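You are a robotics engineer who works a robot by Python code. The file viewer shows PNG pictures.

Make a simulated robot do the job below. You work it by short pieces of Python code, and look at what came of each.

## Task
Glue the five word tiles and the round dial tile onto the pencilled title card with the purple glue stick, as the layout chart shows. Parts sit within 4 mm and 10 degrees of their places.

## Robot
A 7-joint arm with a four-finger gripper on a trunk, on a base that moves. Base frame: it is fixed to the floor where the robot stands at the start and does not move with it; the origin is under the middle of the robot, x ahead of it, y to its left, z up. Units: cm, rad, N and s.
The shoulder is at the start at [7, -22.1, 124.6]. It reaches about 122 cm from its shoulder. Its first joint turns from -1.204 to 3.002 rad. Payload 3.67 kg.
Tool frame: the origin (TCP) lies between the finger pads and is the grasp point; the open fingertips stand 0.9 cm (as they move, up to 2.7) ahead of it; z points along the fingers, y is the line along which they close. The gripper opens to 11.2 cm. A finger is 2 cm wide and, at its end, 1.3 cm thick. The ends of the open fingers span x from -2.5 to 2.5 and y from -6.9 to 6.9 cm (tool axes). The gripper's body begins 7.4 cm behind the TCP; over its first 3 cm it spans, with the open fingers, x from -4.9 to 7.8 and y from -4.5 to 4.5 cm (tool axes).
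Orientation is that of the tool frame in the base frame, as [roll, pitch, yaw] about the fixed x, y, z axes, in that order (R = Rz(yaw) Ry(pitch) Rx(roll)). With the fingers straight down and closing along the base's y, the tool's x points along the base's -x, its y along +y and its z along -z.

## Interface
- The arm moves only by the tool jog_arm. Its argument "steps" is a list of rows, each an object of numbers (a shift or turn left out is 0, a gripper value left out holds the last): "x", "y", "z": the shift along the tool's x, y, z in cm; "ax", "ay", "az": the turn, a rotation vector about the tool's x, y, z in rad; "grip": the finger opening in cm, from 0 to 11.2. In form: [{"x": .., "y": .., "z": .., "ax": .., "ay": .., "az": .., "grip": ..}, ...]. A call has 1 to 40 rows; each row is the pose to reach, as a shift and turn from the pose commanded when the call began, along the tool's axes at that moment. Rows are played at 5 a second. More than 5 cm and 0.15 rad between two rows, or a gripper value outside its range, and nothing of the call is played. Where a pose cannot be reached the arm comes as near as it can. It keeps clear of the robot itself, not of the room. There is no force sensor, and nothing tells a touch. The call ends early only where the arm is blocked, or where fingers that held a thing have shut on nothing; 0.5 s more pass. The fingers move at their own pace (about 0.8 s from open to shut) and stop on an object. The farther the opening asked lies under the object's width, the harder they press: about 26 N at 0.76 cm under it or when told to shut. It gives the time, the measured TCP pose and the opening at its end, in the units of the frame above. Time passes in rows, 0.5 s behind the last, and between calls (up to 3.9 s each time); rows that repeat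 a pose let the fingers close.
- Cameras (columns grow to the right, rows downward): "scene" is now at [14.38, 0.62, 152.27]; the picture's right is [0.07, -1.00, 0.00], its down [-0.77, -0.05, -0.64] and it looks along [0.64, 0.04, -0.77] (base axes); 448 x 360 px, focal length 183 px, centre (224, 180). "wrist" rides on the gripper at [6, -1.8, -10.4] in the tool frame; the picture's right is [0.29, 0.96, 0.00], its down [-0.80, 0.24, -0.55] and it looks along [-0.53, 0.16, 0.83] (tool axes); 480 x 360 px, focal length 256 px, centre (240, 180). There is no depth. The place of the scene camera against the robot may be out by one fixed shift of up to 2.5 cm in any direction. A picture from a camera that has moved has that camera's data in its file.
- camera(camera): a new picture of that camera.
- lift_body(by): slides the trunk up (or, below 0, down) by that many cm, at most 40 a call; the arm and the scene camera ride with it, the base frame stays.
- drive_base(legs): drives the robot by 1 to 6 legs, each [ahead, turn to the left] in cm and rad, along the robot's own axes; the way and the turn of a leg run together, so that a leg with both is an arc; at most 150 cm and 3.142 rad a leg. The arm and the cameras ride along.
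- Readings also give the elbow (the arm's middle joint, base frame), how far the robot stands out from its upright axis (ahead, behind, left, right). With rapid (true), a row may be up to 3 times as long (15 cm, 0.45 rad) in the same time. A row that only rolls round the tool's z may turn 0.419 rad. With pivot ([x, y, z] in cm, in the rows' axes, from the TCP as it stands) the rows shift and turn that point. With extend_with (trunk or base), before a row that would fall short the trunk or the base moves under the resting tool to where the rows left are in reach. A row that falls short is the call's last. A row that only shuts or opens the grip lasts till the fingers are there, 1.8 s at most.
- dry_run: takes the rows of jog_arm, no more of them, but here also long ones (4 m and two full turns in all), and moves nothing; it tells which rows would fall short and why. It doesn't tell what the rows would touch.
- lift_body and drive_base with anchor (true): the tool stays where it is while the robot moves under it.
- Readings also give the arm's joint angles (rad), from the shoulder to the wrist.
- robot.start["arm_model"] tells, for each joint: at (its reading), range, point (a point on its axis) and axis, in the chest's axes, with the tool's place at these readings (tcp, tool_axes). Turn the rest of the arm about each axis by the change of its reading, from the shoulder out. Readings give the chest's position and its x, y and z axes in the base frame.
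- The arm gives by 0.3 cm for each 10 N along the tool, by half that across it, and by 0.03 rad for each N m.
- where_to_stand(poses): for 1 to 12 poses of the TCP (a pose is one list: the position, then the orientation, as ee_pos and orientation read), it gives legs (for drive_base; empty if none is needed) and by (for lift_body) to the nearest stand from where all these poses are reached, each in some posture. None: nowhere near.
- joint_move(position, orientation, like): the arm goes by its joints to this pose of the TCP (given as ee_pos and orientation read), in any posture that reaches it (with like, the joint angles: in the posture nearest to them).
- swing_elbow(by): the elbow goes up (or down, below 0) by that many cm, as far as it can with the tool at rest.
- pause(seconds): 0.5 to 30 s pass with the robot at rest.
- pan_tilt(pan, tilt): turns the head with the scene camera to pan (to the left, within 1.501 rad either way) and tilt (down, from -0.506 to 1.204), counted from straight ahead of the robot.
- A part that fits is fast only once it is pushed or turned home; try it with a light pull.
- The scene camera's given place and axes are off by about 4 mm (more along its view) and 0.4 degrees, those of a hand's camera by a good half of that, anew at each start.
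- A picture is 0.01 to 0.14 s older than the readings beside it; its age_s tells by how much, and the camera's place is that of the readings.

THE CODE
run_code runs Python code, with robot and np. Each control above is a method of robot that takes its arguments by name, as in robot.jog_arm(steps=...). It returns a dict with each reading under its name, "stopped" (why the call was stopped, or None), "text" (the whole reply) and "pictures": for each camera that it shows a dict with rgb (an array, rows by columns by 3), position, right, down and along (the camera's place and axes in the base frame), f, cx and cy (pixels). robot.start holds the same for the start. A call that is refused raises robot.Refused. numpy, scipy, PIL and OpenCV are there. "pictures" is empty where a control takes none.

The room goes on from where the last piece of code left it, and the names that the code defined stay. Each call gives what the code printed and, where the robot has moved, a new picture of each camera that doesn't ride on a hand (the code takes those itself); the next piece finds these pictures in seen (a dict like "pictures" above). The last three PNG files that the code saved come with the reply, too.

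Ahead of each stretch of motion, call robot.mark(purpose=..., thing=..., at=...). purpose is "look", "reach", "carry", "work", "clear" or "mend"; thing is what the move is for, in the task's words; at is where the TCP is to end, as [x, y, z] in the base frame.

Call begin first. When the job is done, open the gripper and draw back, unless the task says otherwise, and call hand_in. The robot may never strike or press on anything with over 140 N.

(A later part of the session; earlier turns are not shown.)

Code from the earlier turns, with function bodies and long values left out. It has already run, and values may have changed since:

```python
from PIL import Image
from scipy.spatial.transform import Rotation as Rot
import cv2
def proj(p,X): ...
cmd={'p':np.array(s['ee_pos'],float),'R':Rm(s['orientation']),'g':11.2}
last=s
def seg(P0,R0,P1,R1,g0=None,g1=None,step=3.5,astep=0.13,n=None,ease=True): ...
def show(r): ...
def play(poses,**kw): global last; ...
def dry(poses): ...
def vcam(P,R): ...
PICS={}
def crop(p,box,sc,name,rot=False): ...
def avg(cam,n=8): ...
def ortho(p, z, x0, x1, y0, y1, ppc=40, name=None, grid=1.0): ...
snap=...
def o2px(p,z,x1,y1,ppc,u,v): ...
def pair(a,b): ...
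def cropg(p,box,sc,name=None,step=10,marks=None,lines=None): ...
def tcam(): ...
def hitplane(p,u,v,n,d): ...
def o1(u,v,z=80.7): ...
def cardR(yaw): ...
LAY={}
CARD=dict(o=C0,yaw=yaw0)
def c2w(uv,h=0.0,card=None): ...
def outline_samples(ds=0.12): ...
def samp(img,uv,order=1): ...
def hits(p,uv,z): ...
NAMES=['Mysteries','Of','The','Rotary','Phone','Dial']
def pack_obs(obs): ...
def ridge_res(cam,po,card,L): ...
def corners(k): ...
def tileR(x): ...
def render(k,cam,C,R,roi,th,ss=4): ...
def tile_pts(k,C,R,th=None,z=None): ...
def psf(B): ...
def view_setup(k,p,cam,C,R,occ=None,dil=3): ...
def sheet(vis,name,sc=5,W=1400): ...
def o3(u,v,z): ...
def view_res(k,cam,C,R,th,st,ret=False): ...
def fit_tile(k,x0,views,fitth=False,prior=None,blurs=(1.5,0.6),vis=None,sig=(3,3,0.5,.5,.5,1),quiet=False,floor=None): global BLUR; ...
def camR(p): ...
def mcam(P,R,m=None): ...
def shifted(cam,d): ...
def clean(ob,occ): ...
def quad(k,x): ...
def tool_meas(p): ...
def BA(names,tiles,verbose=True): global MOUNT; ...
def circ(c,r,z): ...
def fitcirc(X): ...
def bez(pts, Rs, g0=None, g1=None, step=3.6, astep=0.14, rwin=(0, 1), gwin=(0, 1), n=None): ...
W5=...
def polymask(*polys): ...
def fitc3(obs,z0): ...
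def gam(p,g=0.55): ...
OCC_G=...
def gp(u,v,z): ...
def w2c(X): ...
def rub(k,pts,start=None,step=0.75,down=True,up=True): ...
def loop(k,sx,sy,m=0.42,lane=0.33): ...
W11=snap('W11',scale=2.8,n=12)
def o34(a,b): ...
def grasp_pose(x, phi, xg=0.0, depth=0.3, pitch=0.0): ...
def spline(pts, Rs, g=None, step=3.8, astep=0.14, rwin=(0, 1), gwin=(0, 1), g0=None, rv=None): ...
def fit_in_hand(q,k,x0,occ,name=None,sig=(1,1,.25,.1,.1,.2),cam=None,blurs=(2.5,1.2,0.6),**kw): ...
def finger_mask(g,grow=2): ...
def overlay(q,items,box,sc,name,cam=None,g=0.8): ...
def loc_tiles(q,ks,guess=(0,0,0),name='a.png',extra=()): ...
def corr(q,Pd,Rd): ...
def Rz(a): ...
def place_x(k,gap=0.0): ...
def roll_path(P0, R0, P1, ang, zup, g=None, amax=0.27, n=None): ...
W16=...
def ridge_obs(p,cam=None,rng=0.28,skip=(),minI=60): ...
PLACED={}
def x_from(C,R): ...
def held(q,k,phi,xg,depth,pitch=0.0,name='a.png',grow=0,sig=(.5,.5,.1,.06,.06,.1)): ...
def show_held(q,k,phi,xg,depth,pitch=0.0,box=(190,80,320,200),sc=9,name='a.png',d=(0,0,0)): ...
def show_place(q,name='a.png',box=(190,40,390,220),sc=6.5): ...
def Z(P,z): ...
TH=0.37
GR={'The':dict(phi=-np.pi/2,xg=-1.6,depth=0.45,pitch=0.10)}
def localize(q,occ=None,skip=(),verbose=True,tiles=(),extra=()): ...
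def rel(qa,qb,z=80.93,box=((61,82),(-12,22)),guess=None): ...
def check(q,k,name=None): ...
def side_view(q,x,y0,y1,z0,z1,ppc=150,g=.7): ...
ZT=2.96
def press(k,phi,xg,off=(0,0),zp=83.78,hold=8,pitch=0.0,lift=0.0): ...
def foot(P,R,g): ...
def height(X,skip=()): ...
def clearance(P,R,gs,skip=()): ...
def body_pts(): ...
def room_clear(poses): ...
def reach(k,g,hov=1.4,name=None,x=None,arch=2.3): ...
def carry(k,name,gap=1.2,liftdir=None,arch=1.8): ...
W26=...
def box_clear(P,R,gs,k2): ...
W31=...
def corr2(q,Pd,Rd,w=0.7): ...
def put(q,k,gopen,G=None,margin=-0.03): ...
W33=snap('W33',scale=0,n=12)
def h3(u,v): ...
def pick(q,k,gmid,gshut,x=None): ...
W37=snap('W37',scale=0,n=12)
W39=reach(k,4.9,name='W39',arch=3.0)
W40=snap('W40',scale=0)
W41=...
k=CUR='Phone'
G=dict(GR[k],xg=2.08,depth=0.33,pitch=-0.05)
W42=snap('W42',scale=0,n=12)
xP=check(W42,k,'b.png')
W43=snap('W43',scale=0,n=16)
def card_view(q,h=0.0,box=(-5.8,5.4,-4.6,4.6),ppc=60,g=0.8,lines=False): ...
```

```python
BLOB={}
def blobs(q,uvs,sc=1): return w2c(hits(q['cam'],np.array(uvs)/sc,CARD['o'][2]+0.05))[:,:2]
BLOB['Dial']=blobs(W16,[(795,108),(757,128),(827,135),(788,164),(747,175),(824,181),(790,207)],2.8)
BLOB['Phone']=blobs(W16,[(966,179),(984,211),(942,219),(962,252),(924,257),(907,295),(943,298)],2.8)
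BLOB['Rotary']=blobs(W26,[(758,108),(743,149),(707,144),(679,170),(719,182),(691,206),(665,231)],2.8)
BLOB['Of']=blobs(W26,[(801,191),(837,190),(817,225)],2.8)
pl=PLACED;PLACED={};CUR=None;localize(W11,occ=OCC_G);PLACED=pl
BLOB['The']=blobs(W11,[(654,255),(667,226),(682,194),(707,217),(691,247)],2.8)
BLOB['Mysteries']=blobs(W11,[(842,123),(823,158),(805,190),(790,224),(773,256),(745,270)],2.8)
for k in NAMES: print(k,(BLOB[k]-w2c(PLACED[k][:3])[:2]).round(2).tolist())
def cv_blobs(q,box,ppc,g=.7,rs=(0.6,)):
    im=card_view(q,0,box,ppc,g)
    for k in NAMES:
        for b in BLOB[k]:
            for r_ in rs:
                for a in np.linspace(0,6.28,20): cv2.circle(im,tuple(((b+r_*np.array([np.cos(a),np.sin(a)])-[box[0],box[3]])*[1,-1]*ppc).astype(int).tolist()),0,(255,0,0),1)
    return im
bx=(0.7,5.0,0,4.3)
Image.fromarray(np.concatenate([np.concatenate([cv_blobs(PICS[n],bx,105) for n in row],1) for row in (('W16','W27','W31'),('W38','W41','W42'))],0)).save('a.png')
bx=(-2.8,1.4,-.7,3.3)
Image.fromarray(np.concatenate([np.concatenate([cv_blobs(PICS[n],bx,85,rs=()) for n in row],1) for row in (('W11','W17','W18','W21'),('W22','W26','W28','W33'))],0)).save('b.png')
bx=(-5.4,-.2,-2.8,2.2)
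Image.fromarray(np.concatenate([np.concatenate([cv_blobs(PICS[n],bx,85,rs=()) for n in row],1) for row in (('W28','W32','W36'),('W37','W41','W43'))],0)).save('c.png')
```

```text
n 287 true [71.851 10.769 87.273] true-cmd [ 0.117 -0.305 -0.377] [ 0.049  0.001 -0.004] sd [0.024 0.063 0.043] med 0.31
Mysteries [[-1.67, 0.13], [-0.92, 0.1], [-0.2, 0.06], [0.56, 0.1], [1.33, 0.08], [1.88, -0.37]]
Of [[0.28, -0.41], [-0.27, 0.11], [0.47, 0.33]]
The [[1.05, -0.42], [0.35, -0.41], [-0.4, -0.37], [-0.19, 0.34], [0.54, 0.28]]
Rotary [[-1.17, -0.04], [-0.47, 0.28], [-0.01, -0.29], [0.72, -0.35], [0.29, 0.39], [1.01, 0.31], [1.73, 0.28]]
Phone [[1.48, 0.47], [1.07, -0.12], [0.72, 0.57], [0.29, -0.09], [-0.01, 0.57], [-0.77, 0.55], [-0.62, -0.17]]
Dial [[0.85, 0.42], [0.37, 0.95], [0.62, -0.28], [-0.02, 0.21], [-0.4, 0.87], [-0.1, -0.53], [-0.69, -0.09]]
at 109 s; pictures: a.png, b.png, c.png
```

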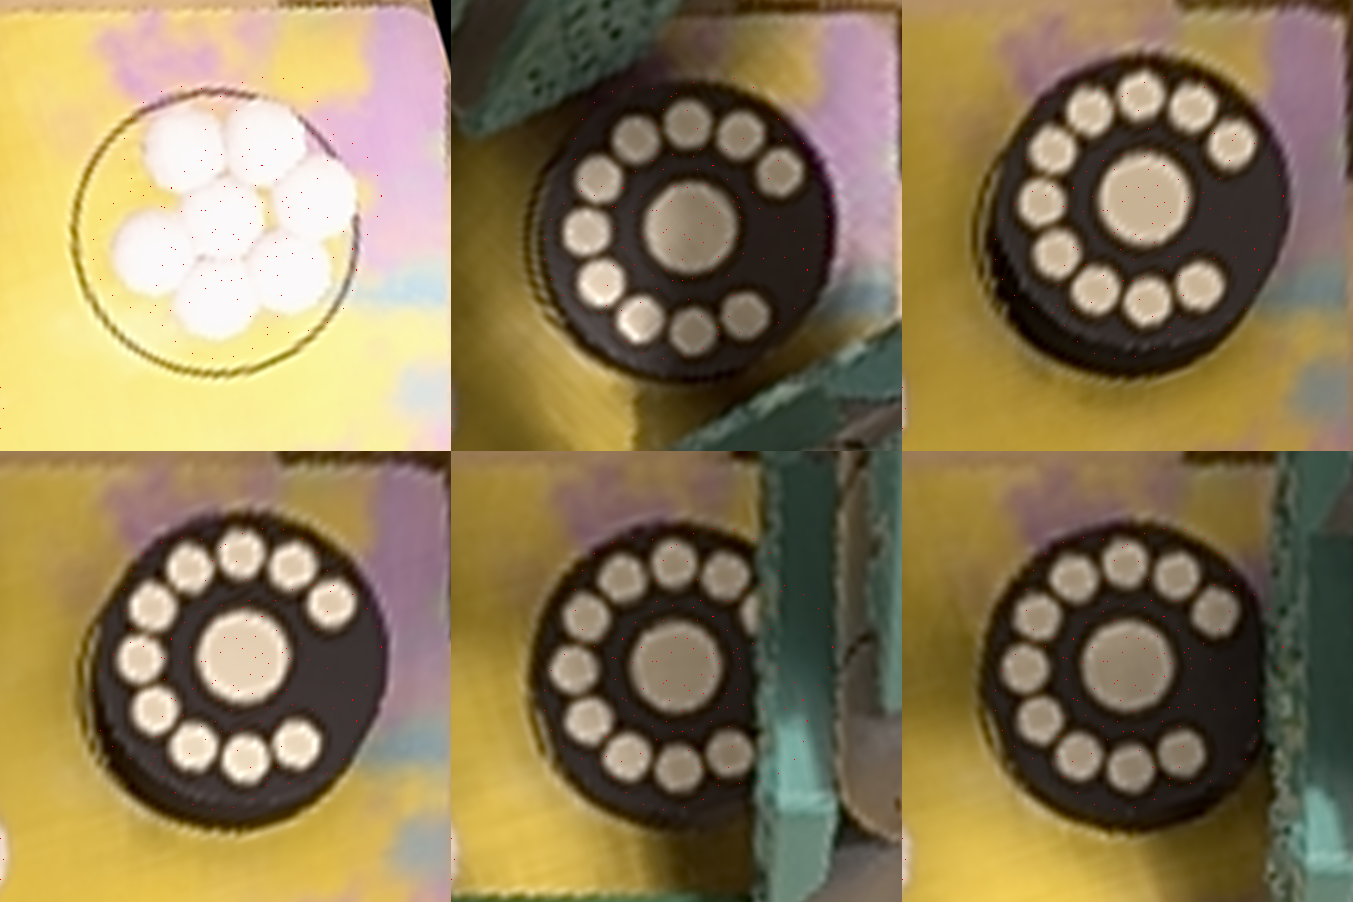

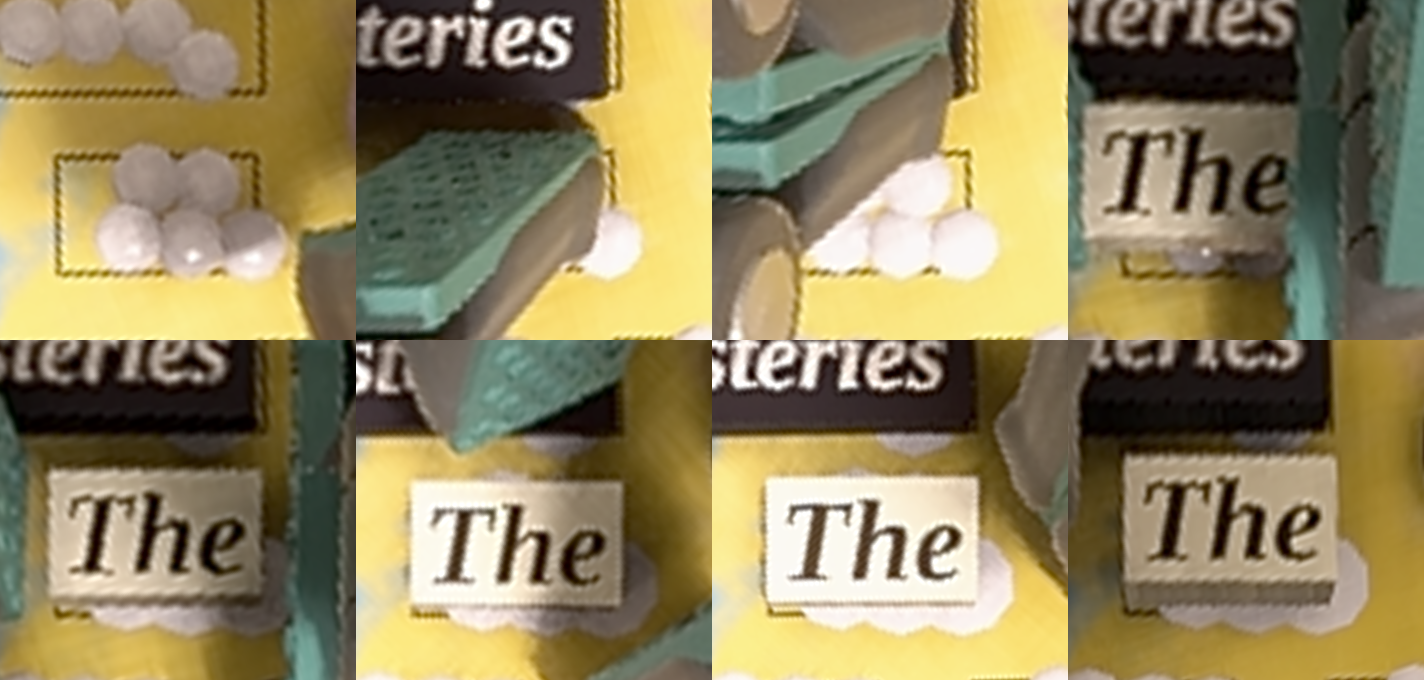

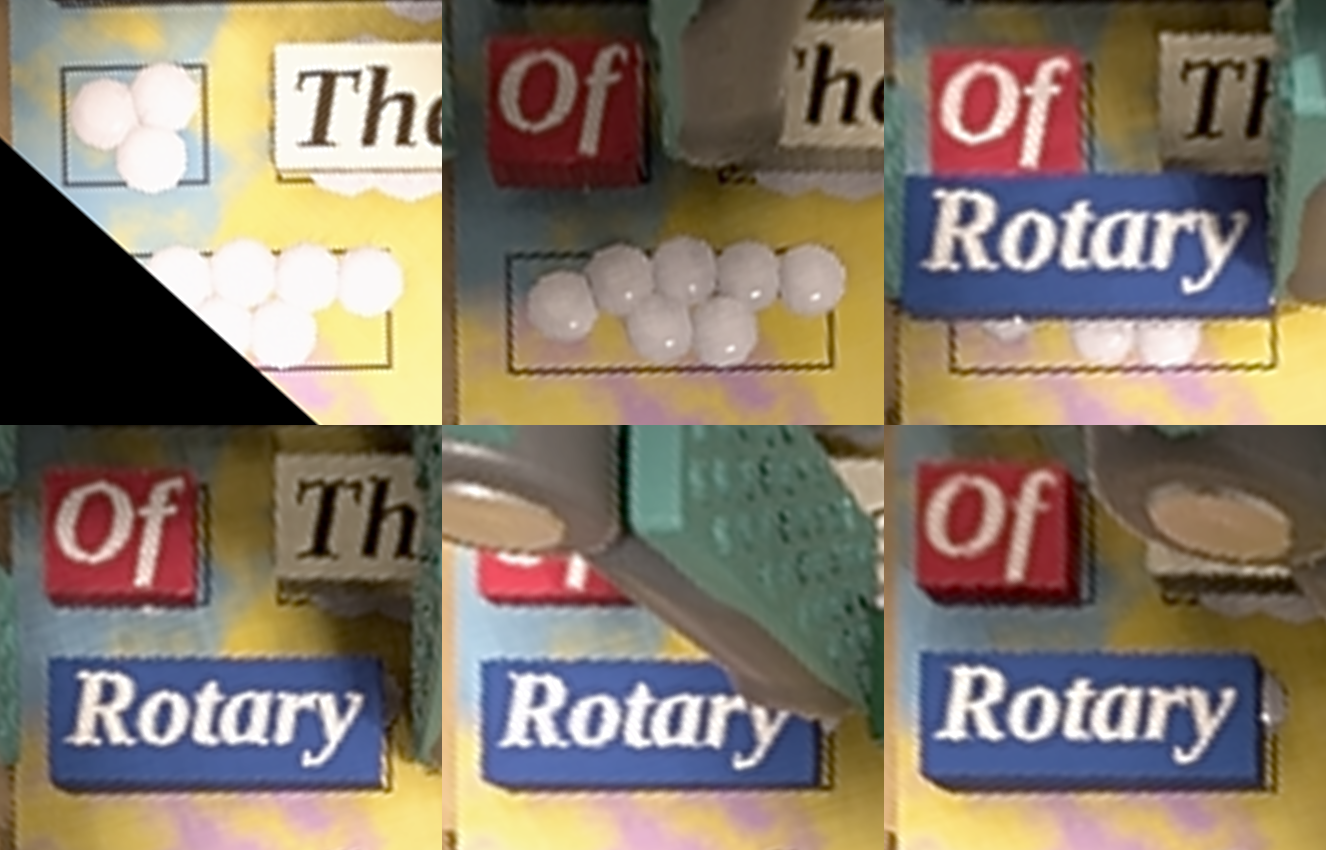

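```python
def col(q,uv,r=.15,h=0.1):
    a=np.linspace(0,6.28,12);pts=np.r_[[uv],uv+r*np.c_[np.cos(a),np.sin(a)]];px=proj(q['cam'],c2w(pts,h));return np.array([np.median(samp(q['rgbf'][...,c],px)) for c in range(3)])
for n,t,k,i,ref in [('W10',20.7,'Mysteries',2,(0,.55)),('W11',27.6,'Mysteries',3,(0,-.6)),('W11',27.6,'The',3,(0,.75)),('W21',60,'Rotary',6,(.2,-.65)),('W22',62,'Rotary',3,(.75,0)),('W31',83,'Rotary',3,(.75,0)),('W31',83,'Phone',6,(-.7,0)),('W33',87,'Phone',6,(-.7,0)),('W38',98,'Phone',6,(-.7,0))]:
    q=PICS[n];a=col(q,BLOB[k][i]);b=col(q,BLOB[k][i]+ref,.06,0);print(n,t,k,a.round(0),b.round(0),(a/b).round(2))
Image.fromarray(np.concatenate([np.concatenate([cropg(gam(PICS[n],.8),(u-35,v-25,u+35,v+25),9,step=0) for n,u,v in row],1) for row in ((('W11',258,78),('W22',255,140)),(('W32',235,70),('W33',140,30)))],0)).save('a.png')
```

```text
W10 20.7 Mysteries [105.  89.  80.] [105.  80.  34.] [1.   1.11 2.35]
W11 27.6 Mysteries [144. 123. 110.] [129.  97.  35.] [1.11 1.26 3.15]
W11 27.6 The [131. 111.  99.] [123.  92.  29.] [1.07 1.21 3.45]
W21 60 Rotary [148. 130. 123.] [159. 124.  44.] [0.93 1.05 2.83]
W22 62 Rotary [165. 146. 141.] [194. 153.  48.] [0.85 0.96 2.94]
W31 83 Rotary [191. 168. 158.] [180. 140.  38.] [1.06 1.2  4.17]
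W31 83 Phone [200. 177. 165.] [181. 141.  44.] [1.11 1.25 3.73]
W33 87 Phone [204. 180. 169.] [180. 141.  45.] [1.13 1.27 3.78]
W38 98 Phone [246. 231. 226.] [232. 189.  68.] [1.06 1.23 3.33]
at 109 s; pictures: a.png
```

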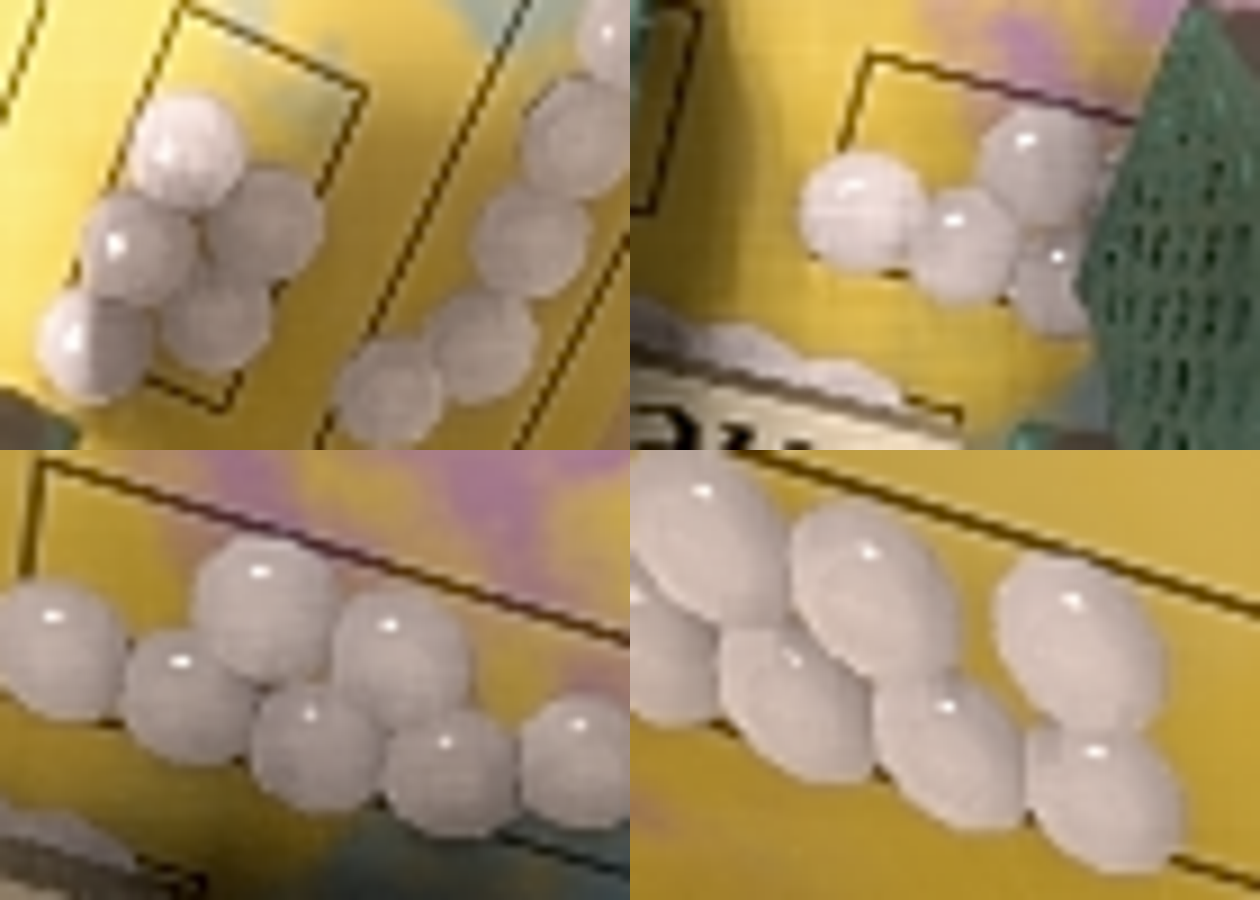

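```python
xq=np.r_[PLACED['Phone'][:5],CARD['yaw']]
Pp,Rp=grasp_pose(xq,-np.pi/2,-1.5,0.0,0.0);Pp=Z(Pp+[0.03,0.05,0],83.74)
robot.mark(purpose='work',thing='press the word tile Phone flat on',at=Pp.tolist())
P0,R0=cmd['p'].copy(),cmd['R'];Rh=Rot.from_matrix([R0,Rp]).mean().as_matrix()
play([(P0+[0,0,.9],R0,None),(Z((P0+Pp)/2,85.2),Rh,None),(Z(Pp,84.8),Rp,None),(Z(Pp,84.3),Rp,None)]+[(Pp,Rp,None)]*9)
W44=snap('W44',scale=0,n=8);W44['contact']=True
xr=np.r_[PLACED['Rotary'][:5],CARD['yaw']];Pr,Rr=grasp_pose(xr,-np.pi/2,1.3,0.0,0.0);Pr=Z(Pr,85.3)
robot.mark(purpose='reach',thing='word tile Rotary',at=Z(Pr,84).tolist())
play([(Z(Pp,84.9),Rp,None),(Z(Pp+(Pr-Pp)*.3,85.5),Rp,None),(Z(Pp+(Pr-Pp)*.75,85.5),Rp,None),(Pr,Rp,None)])
W45=snap('W45',scale=2.8,n=12);localize(W45,tiles=('Phone','Dial'))
Image.fromarray(card_view(W45,ppc=110)).save('a.png')
```

```text
t 111.8 pos [67.15, 10.71, 84.27] ori [-3.141, 0.003, -3.068] grip 0.01 stopped None
 joints [1.99, -0.033, 0.651, 1.717, -1.077, -0.665, 1.223] elbow [55.56, -18.41, 143.03] chest [-0.11, -0.05, 124.54]
 meas-cmd [0.014 0.001 0.53 ] [-0.    -0.003 -0.001]
t 113.1 pos [69.61, 15.66, 85.4] ori [3.141, -0.001, -3.069] grip 0.01 stopped None
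 joints [1.955, -0.08, 0.709, 1.593, -1.019, -0.75, 1.176] elbow [55.98, -15.88, 141.46] chest [0.12, 0.08, 124.59]
 meas-cmd [ 0.012 -0.079  0.1  ] [ 0.001  0.001 -0.002]
n 0 true [69.611 15.775 85.223] true-cmd [ 0.013  0.035 -0.077] [ 0.     0.002 -0.014] sd [0.048 0.026 0.081] med 0.27
at 113 s; pictures: scene, W45.png, a.png
```

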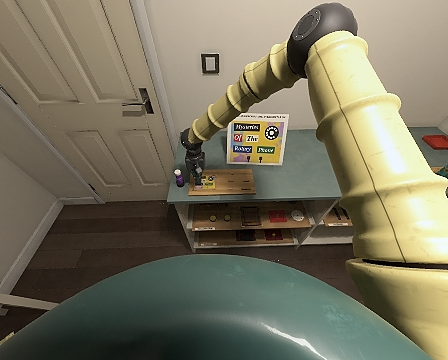

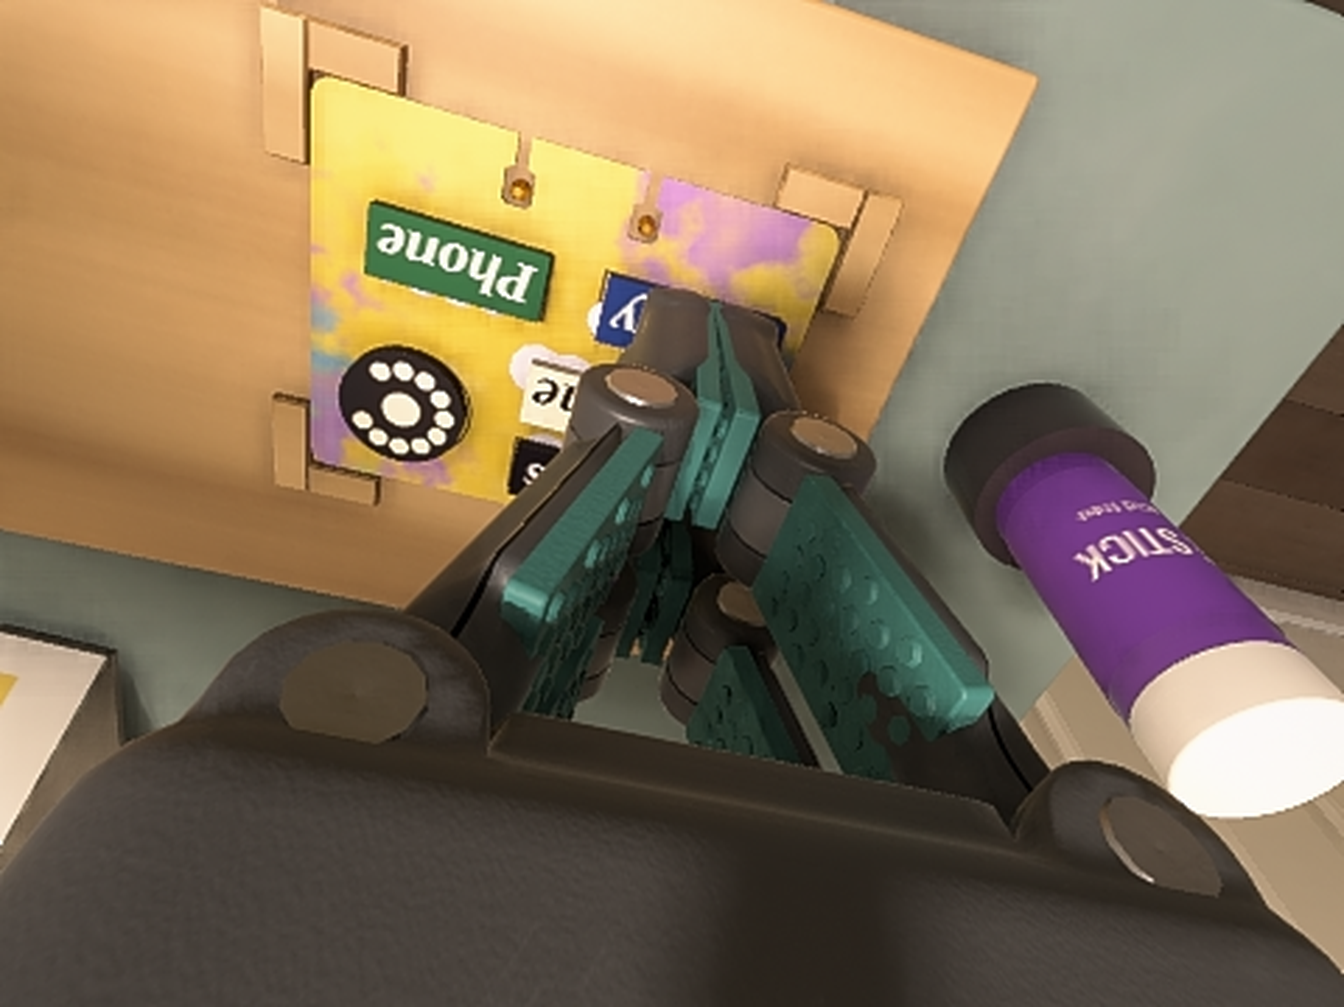

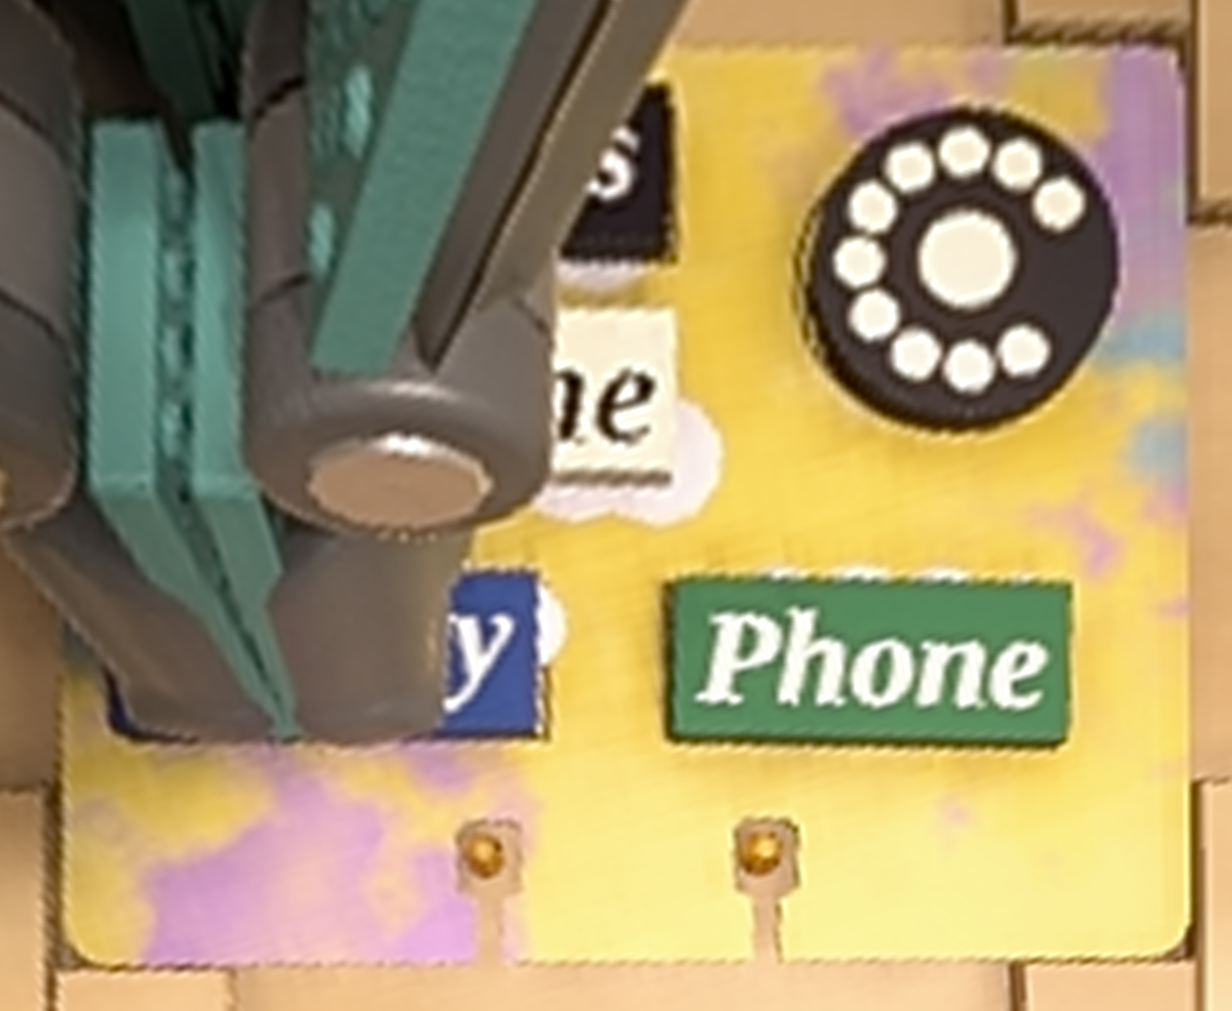

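```python
bx=(-1.8,1.0,1.2,3.0)
Image.fromarray(np.concatenate([np.concatenate([cv_blobs(PICS[n],bx,220,g=.45,rs=(0.39,0.6)) for n in row],1) for row in (('W17','W18'),('W22','W28'))],0)).save('a.png')
# the stick's label, unrolled from several pictures
def unroll(q,c=(68.79,25.07),r=1.36):
    a,z=np.meshgrid(np.radians(np.linspace(0,360,1300)),np.linspace(87.9,82,450));X=np.stack([c[0]+r*np.cos(a),c[1]+r*np.sin(a),z],-1)
    uv=proj(q['cam'],X).astype(np.float32)-.5;im=cv2.remap(gam(q,.6)['rgb'],uv[...,0],uv[...,1],cv2.INTER_CUBIC)
    d=q['cam']['position']-X;im[(d[...,0]*np.cos(a)+d[...,1]*np.sin(a))<0]=0;return im
Image.fromarray(np.concatenate([unroll(W5),unroll(W31)],0)).save('b.png')
```

```text
at 113 s; pictures: a.png, b.png
```

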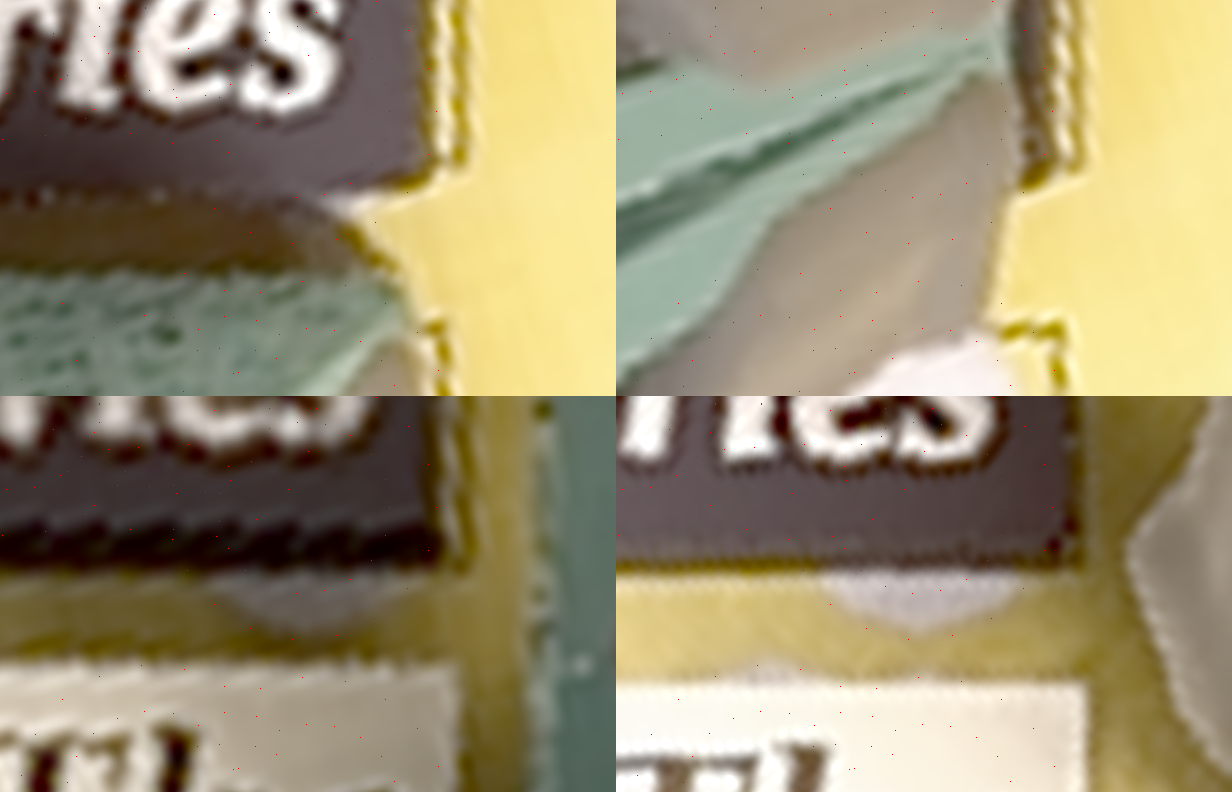

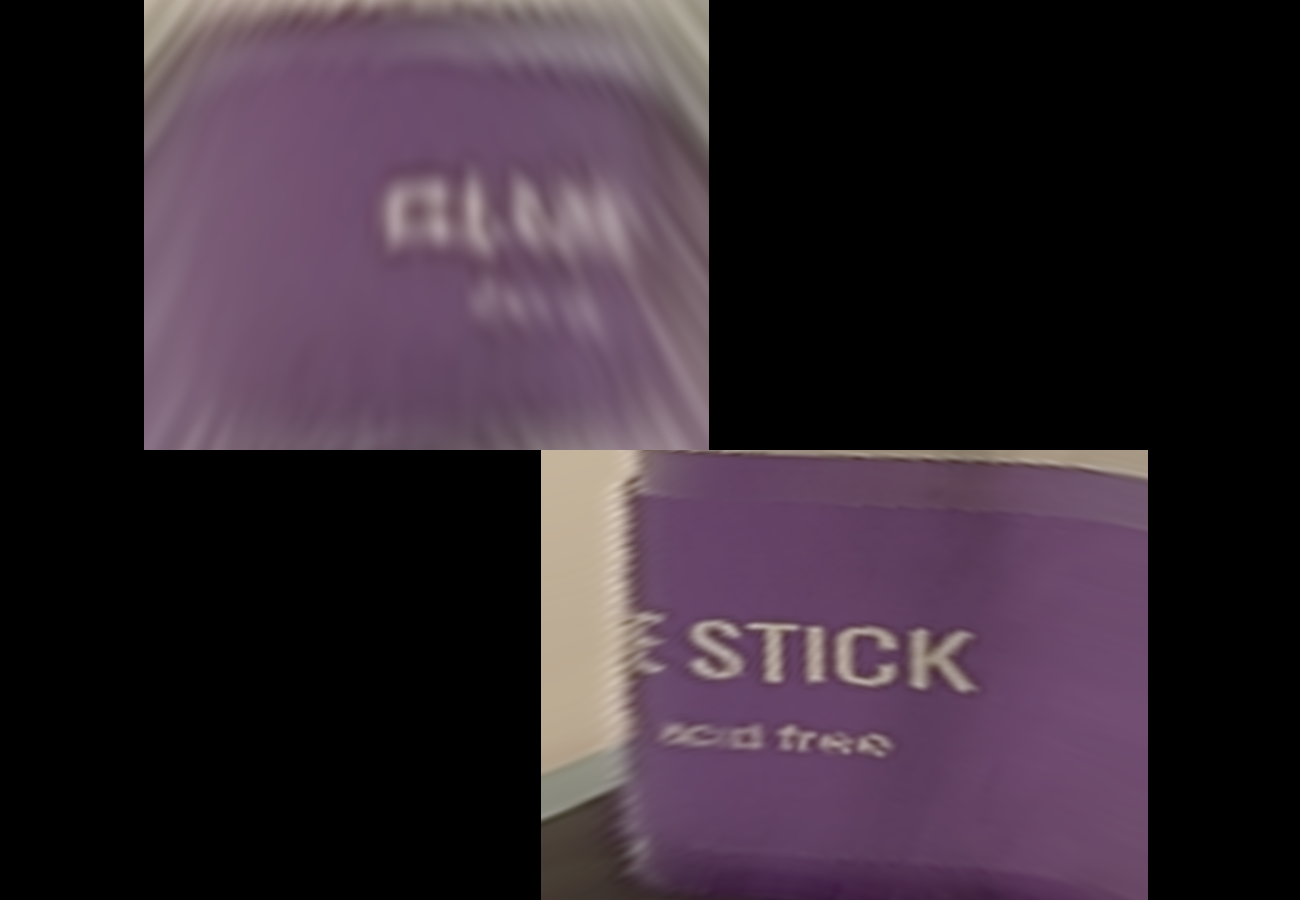

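```python
def zt(g): return 2.96-5.51+np.sqrt(5.51**2-(g/2-1.5)**2)
xt=np.r_[c2w([-0.45,-1.45],TH),0,0,CARD['yaw']]
ZT0=ZT;ZT=zt(8.55);Pt_,Rt_=grasp_pose(xt,-np.pi/2,2.2,0.2,-0.2);print(clearance(Pt_,Rt_,(8.6,),('Rotary','Phone')));ZT=ZT0
Rc_=Rz(0.012)@Rt_;Pc_=Pt_+[0,-0.04,0.1]
robot.mark(purpose='work',thing='try lightly whether the word tiles Rotary and Phone hold',at=Pc_.tolist())
P0,R0=cmd['p'].copy(),cmd['R']
play(seg(P0,R0,Pc_+[0,0,1.3],Rc_,None,9.4,n=4)+[(Pc_+[0,0,.9],Rc_,None),(Pc_+[0,0,.4],Rc_,None),(Pc_,Rc_,None)])
W46=snap('W46',scale=2.8,n=16);localize(W46,tiles=('Phone','Dial','Rotary','Of','The'))
print(W46['tool'][0]-Pt_)
for k in NAMES: check(W46,k)
```

```text
{'bracket': 0.81, 'Dial': 0.33, 'Of': 0.07, 'board': 0.17, 'card': 0.09, 'Mysteries': 0.52}
t 114.8 pos [70.06, 13.31, 83.96] ori [3.142, 0.2, -3.05] grip 9.41 stopped None
 joints [2.059, -0.185, 0.543, 1.714, -1.232, -0.48, 1.443] elbow [53.32, -11.0, 145.63] chest [0.15, 0.07, 124.55]
 meas-cmd [-0.099 -0.06   0.098] [-0.    -0.     0.005]
n 0 true [70.152 13.418 83.73 ] true-cmd [-0.007  0.047 -0.132] [-0.001  0.002 -0.007] sd [0.022 0.013 0.03 ] med 0.41
[-0.007  0.007 -0.032]
Mysteries off (u,v) cm [-0.06 -0.01] turn deg -1.6
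Of off (u,v) cm [-0.09 -0.01] turn deg -0.6
The off (u,v) cm [0.05 0.08] turn deg -0.7
Rotary off (u,v) cm [-0.1   0.03] turn deg -0.3
Phone off (u,v) cm [ 0.06 -0.11] turn deg -0.9
Dial off (u,v) cm [ 0.12 -0.05] turn deg 1.7
at 115 s; pictures: scene, W46.png
```

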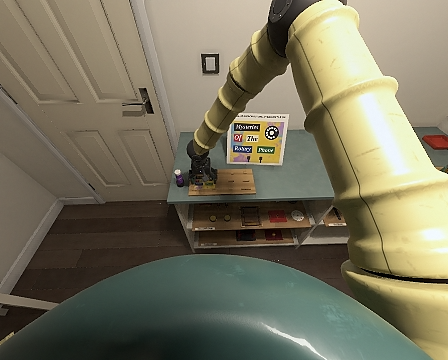

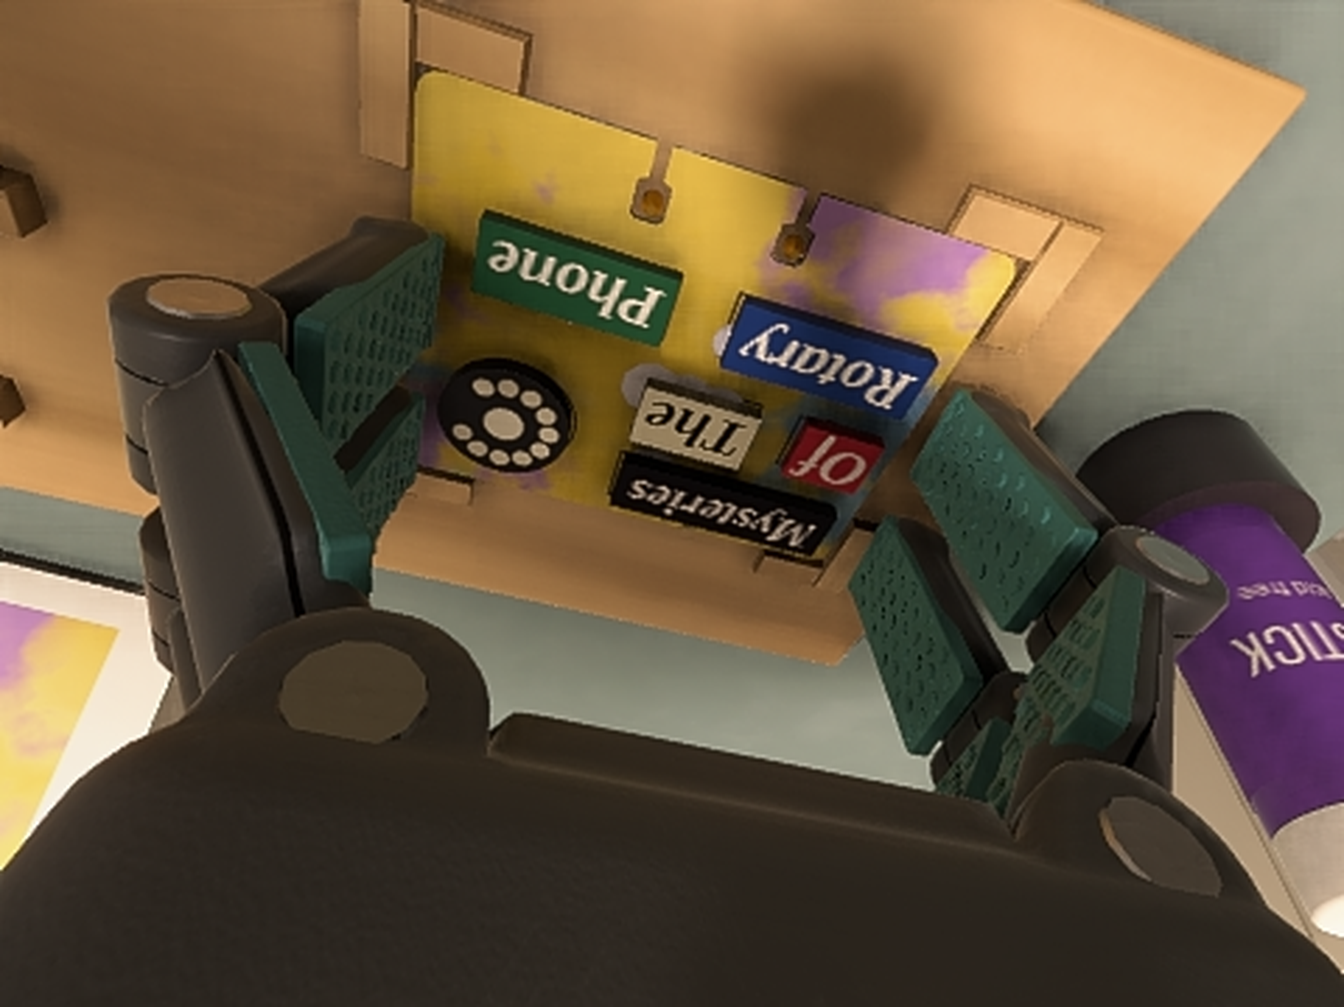

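```python
play([(cmd['p'],cmd['R'],8.85),(cmd['p'],cmd['R'],8.40),(cmd['p'],cmd['R'],8.40)])
W47=snap('W47',scale=0,n=16);W47['contact']=True;localize(W47,tiles=('Dial','Of','The','Mysteries'))
localize(W46,tiles=('Dial','Of','The','Mysteries'))
for k in ('Rotary','Phone'): check(W46,k);check(W47,k)
Image.fromarray(np.concatenate([cropg(gam(q,.7),(130,20,380,170),5,step=0) for q in (W46,W47)],0)).save('a.png')
```

```text
t 116.0 pos [70.04, 13.37, 83.77] ori [3.142, 0.2, -3.05] grip 8.44 stopped None
 joints [2.059, -0.187, 0.541, 1.714, -1.232, -0.478, 1.443] elbow [53.57, -10.65, 145.73] chest [0.14, 0.06, 124.55]
 meas-cmd [-0.119 -0.    -0.092] [-0.    -0.     0.005]
n 0 true [70.052 13.467 83.748] true-cmd [-0.107  0.096 -0.113] [-0.     0.    -0.002] sd [0.031 0.019 0.037] med 0.25
n 0 true [70.097 13.407 83.768] true-cmd [-0.062  0.037 -0.094] [-0.     0.    -0.004] sd [0.032 0.019 0.038] med 0.23
Rotary off (u,v) cm [-0.1  -0.01] turn deg 0.0
Rotary off (u,v) cm [-0.1  -0.01] turn deg 0.2
Phone off (u,v) cm [ 0.07 -0.14] turn deg -0.7
Phone off (u,v) cm [-0.04 -0.13] turn deg -0.7
at 116 s; pictures: scene, a.png
```

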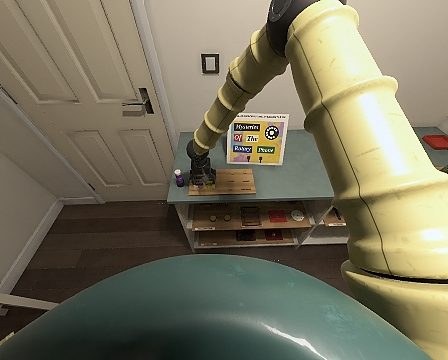

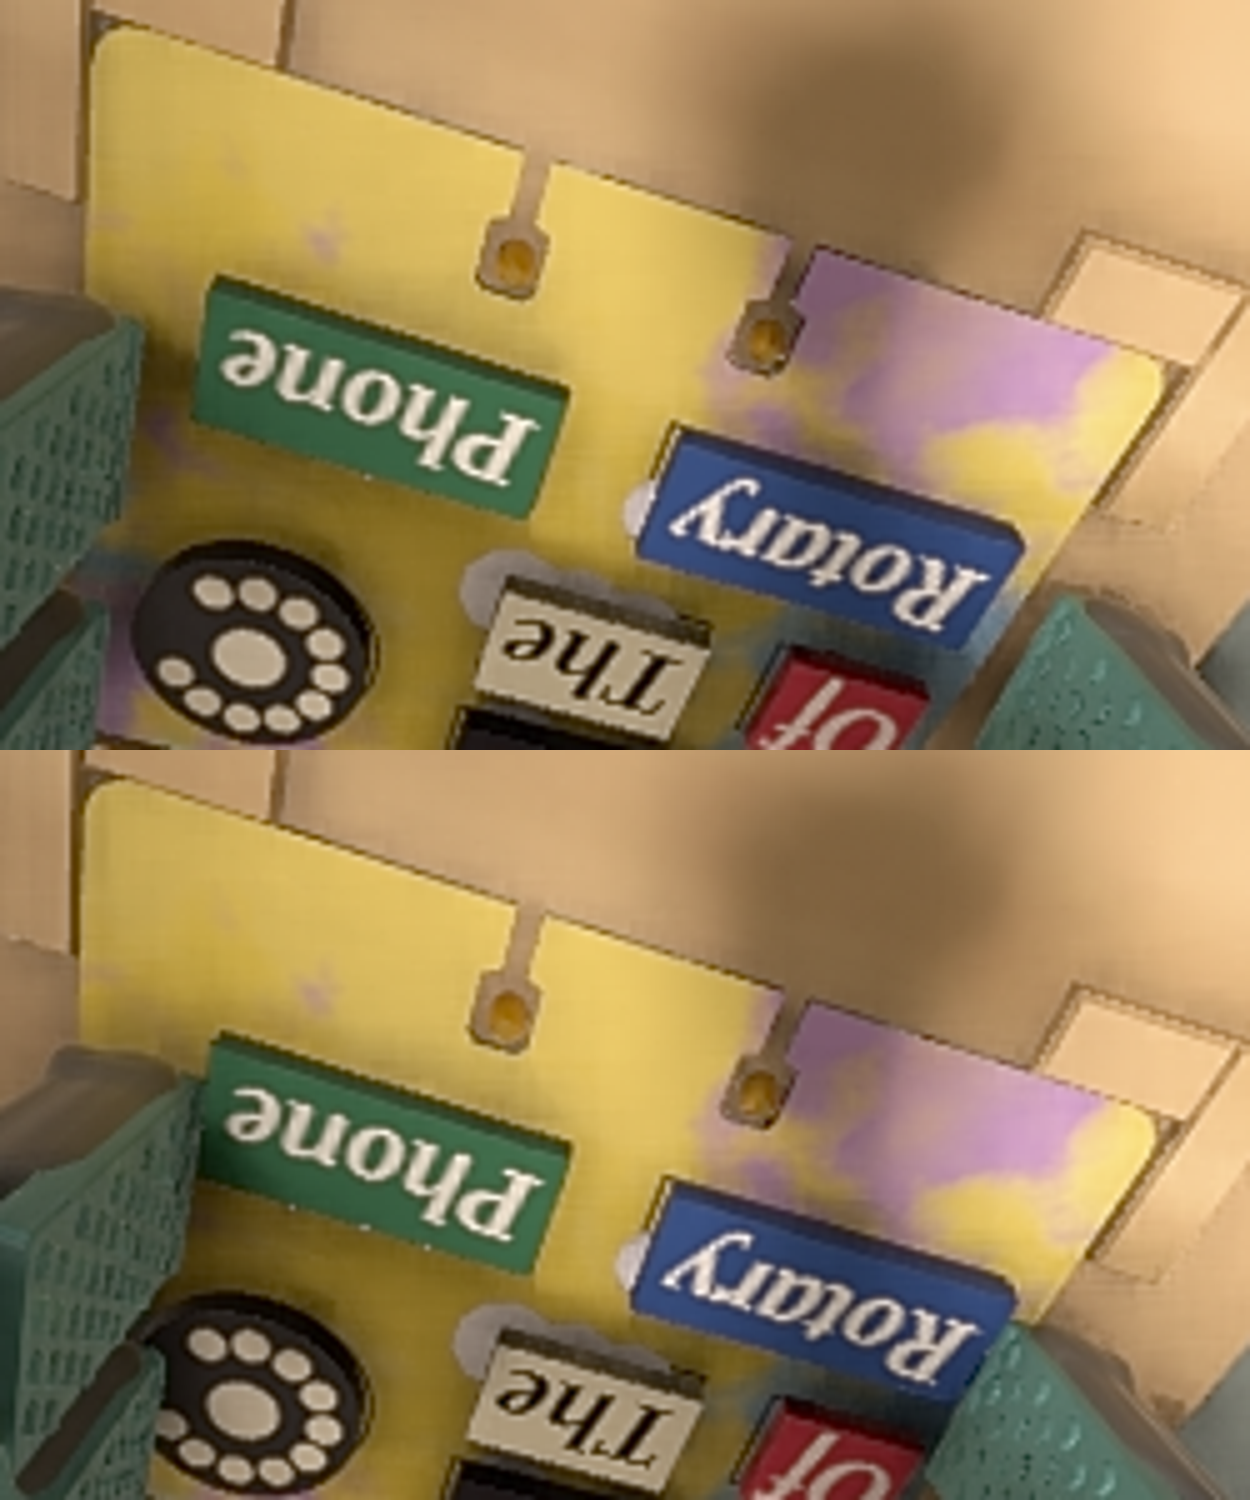

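```python
PLACED['Phone']=np.r_[c2w(LAY['Phone'][:2]+[-0.045,-0.12],TH),0,0,CARD['yaw']-np.radians(.8)]
PLACED['Mysteries']=np.r_[c2w(LAY['Mysteries'][:2]+[-0.07,-0.01],TH),0,0,CARD['yaw']-np.radians(1.0)]
PLACED['The']=np.r_[c2w(LAY['The'][:2]+[0.04,0.075],TH),0,0,CARD['yaw']-np.radians(.4)]
k='Phone';GR[k]=dict(phi=0.0,xg=-1.95,depth=0.21,pitch=0.2)
Pg,Rg=grasp_pose(PLACED[k],**GR[k]);print(clearance(Pg,Rg,(1.4,2.3),(k,)))
Ph=Pg+[0,0,1.2];P0,R0=cmd['p'].copy(),cmd['R']
ps=[(P0,R0,9.3),(P0+[0,0,.8],R0,None),(P0+[0,-.2,1.9],R0,None)]
ps+=spline([ps[-1][0],(P0+Ph)/2+[0,0,2.2],Ph],[R0,Rg],g=2.5,g0=9.3,gwin=(.08,1),astep=0.145)
print(len(ps),room_clear(ps));d=dry(ps)
if 'every row' in d['text']:
    robot.mark(purpose='mend',thing='word tile Phone, which did not stick',at=Pg.tolist())
    play(ps)
    W48=snap('W48',scale=2.8,n=16);localize(W48,tiles=('Dial','Phone','Rotary','Mysteries'))
    Image.fromarray(cv_blobs(W48,(-.5,5.3,-3,4.4),150,rs=())).save('a.png')
```

```text
{'Dial': -0.22, 'bracket': 0.63, 'card': 0.03, 'board': 0.88}
15 {'chart': 14.4, 'stick': 6.1, 'board': 4.4}
every row is in reach
t 119.7 pos [68.66, 9.65, 85.66] ori [3.14, -0.198, -1.507] grip 2.43 stopped None
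 joints [1.913, 0.007, 0.784, 1.651, -1.239, -1.0, -0.255] elbow [56.83, -20.11, 139.53] chest [0.03, 0.01, 124.51]
 meas-cmd [-0.004  0.101  0.023] [0.002 0.002 0.003]
n 0 true [68.656  9.667 85.571] true-cmd [-0.008  0.118 -0.066] [ 0.002  0.001 -0.015] sd [0.023 0.025 0.056] med 0.25
at 120 s; pictures: scene, W48.png, a.png
```

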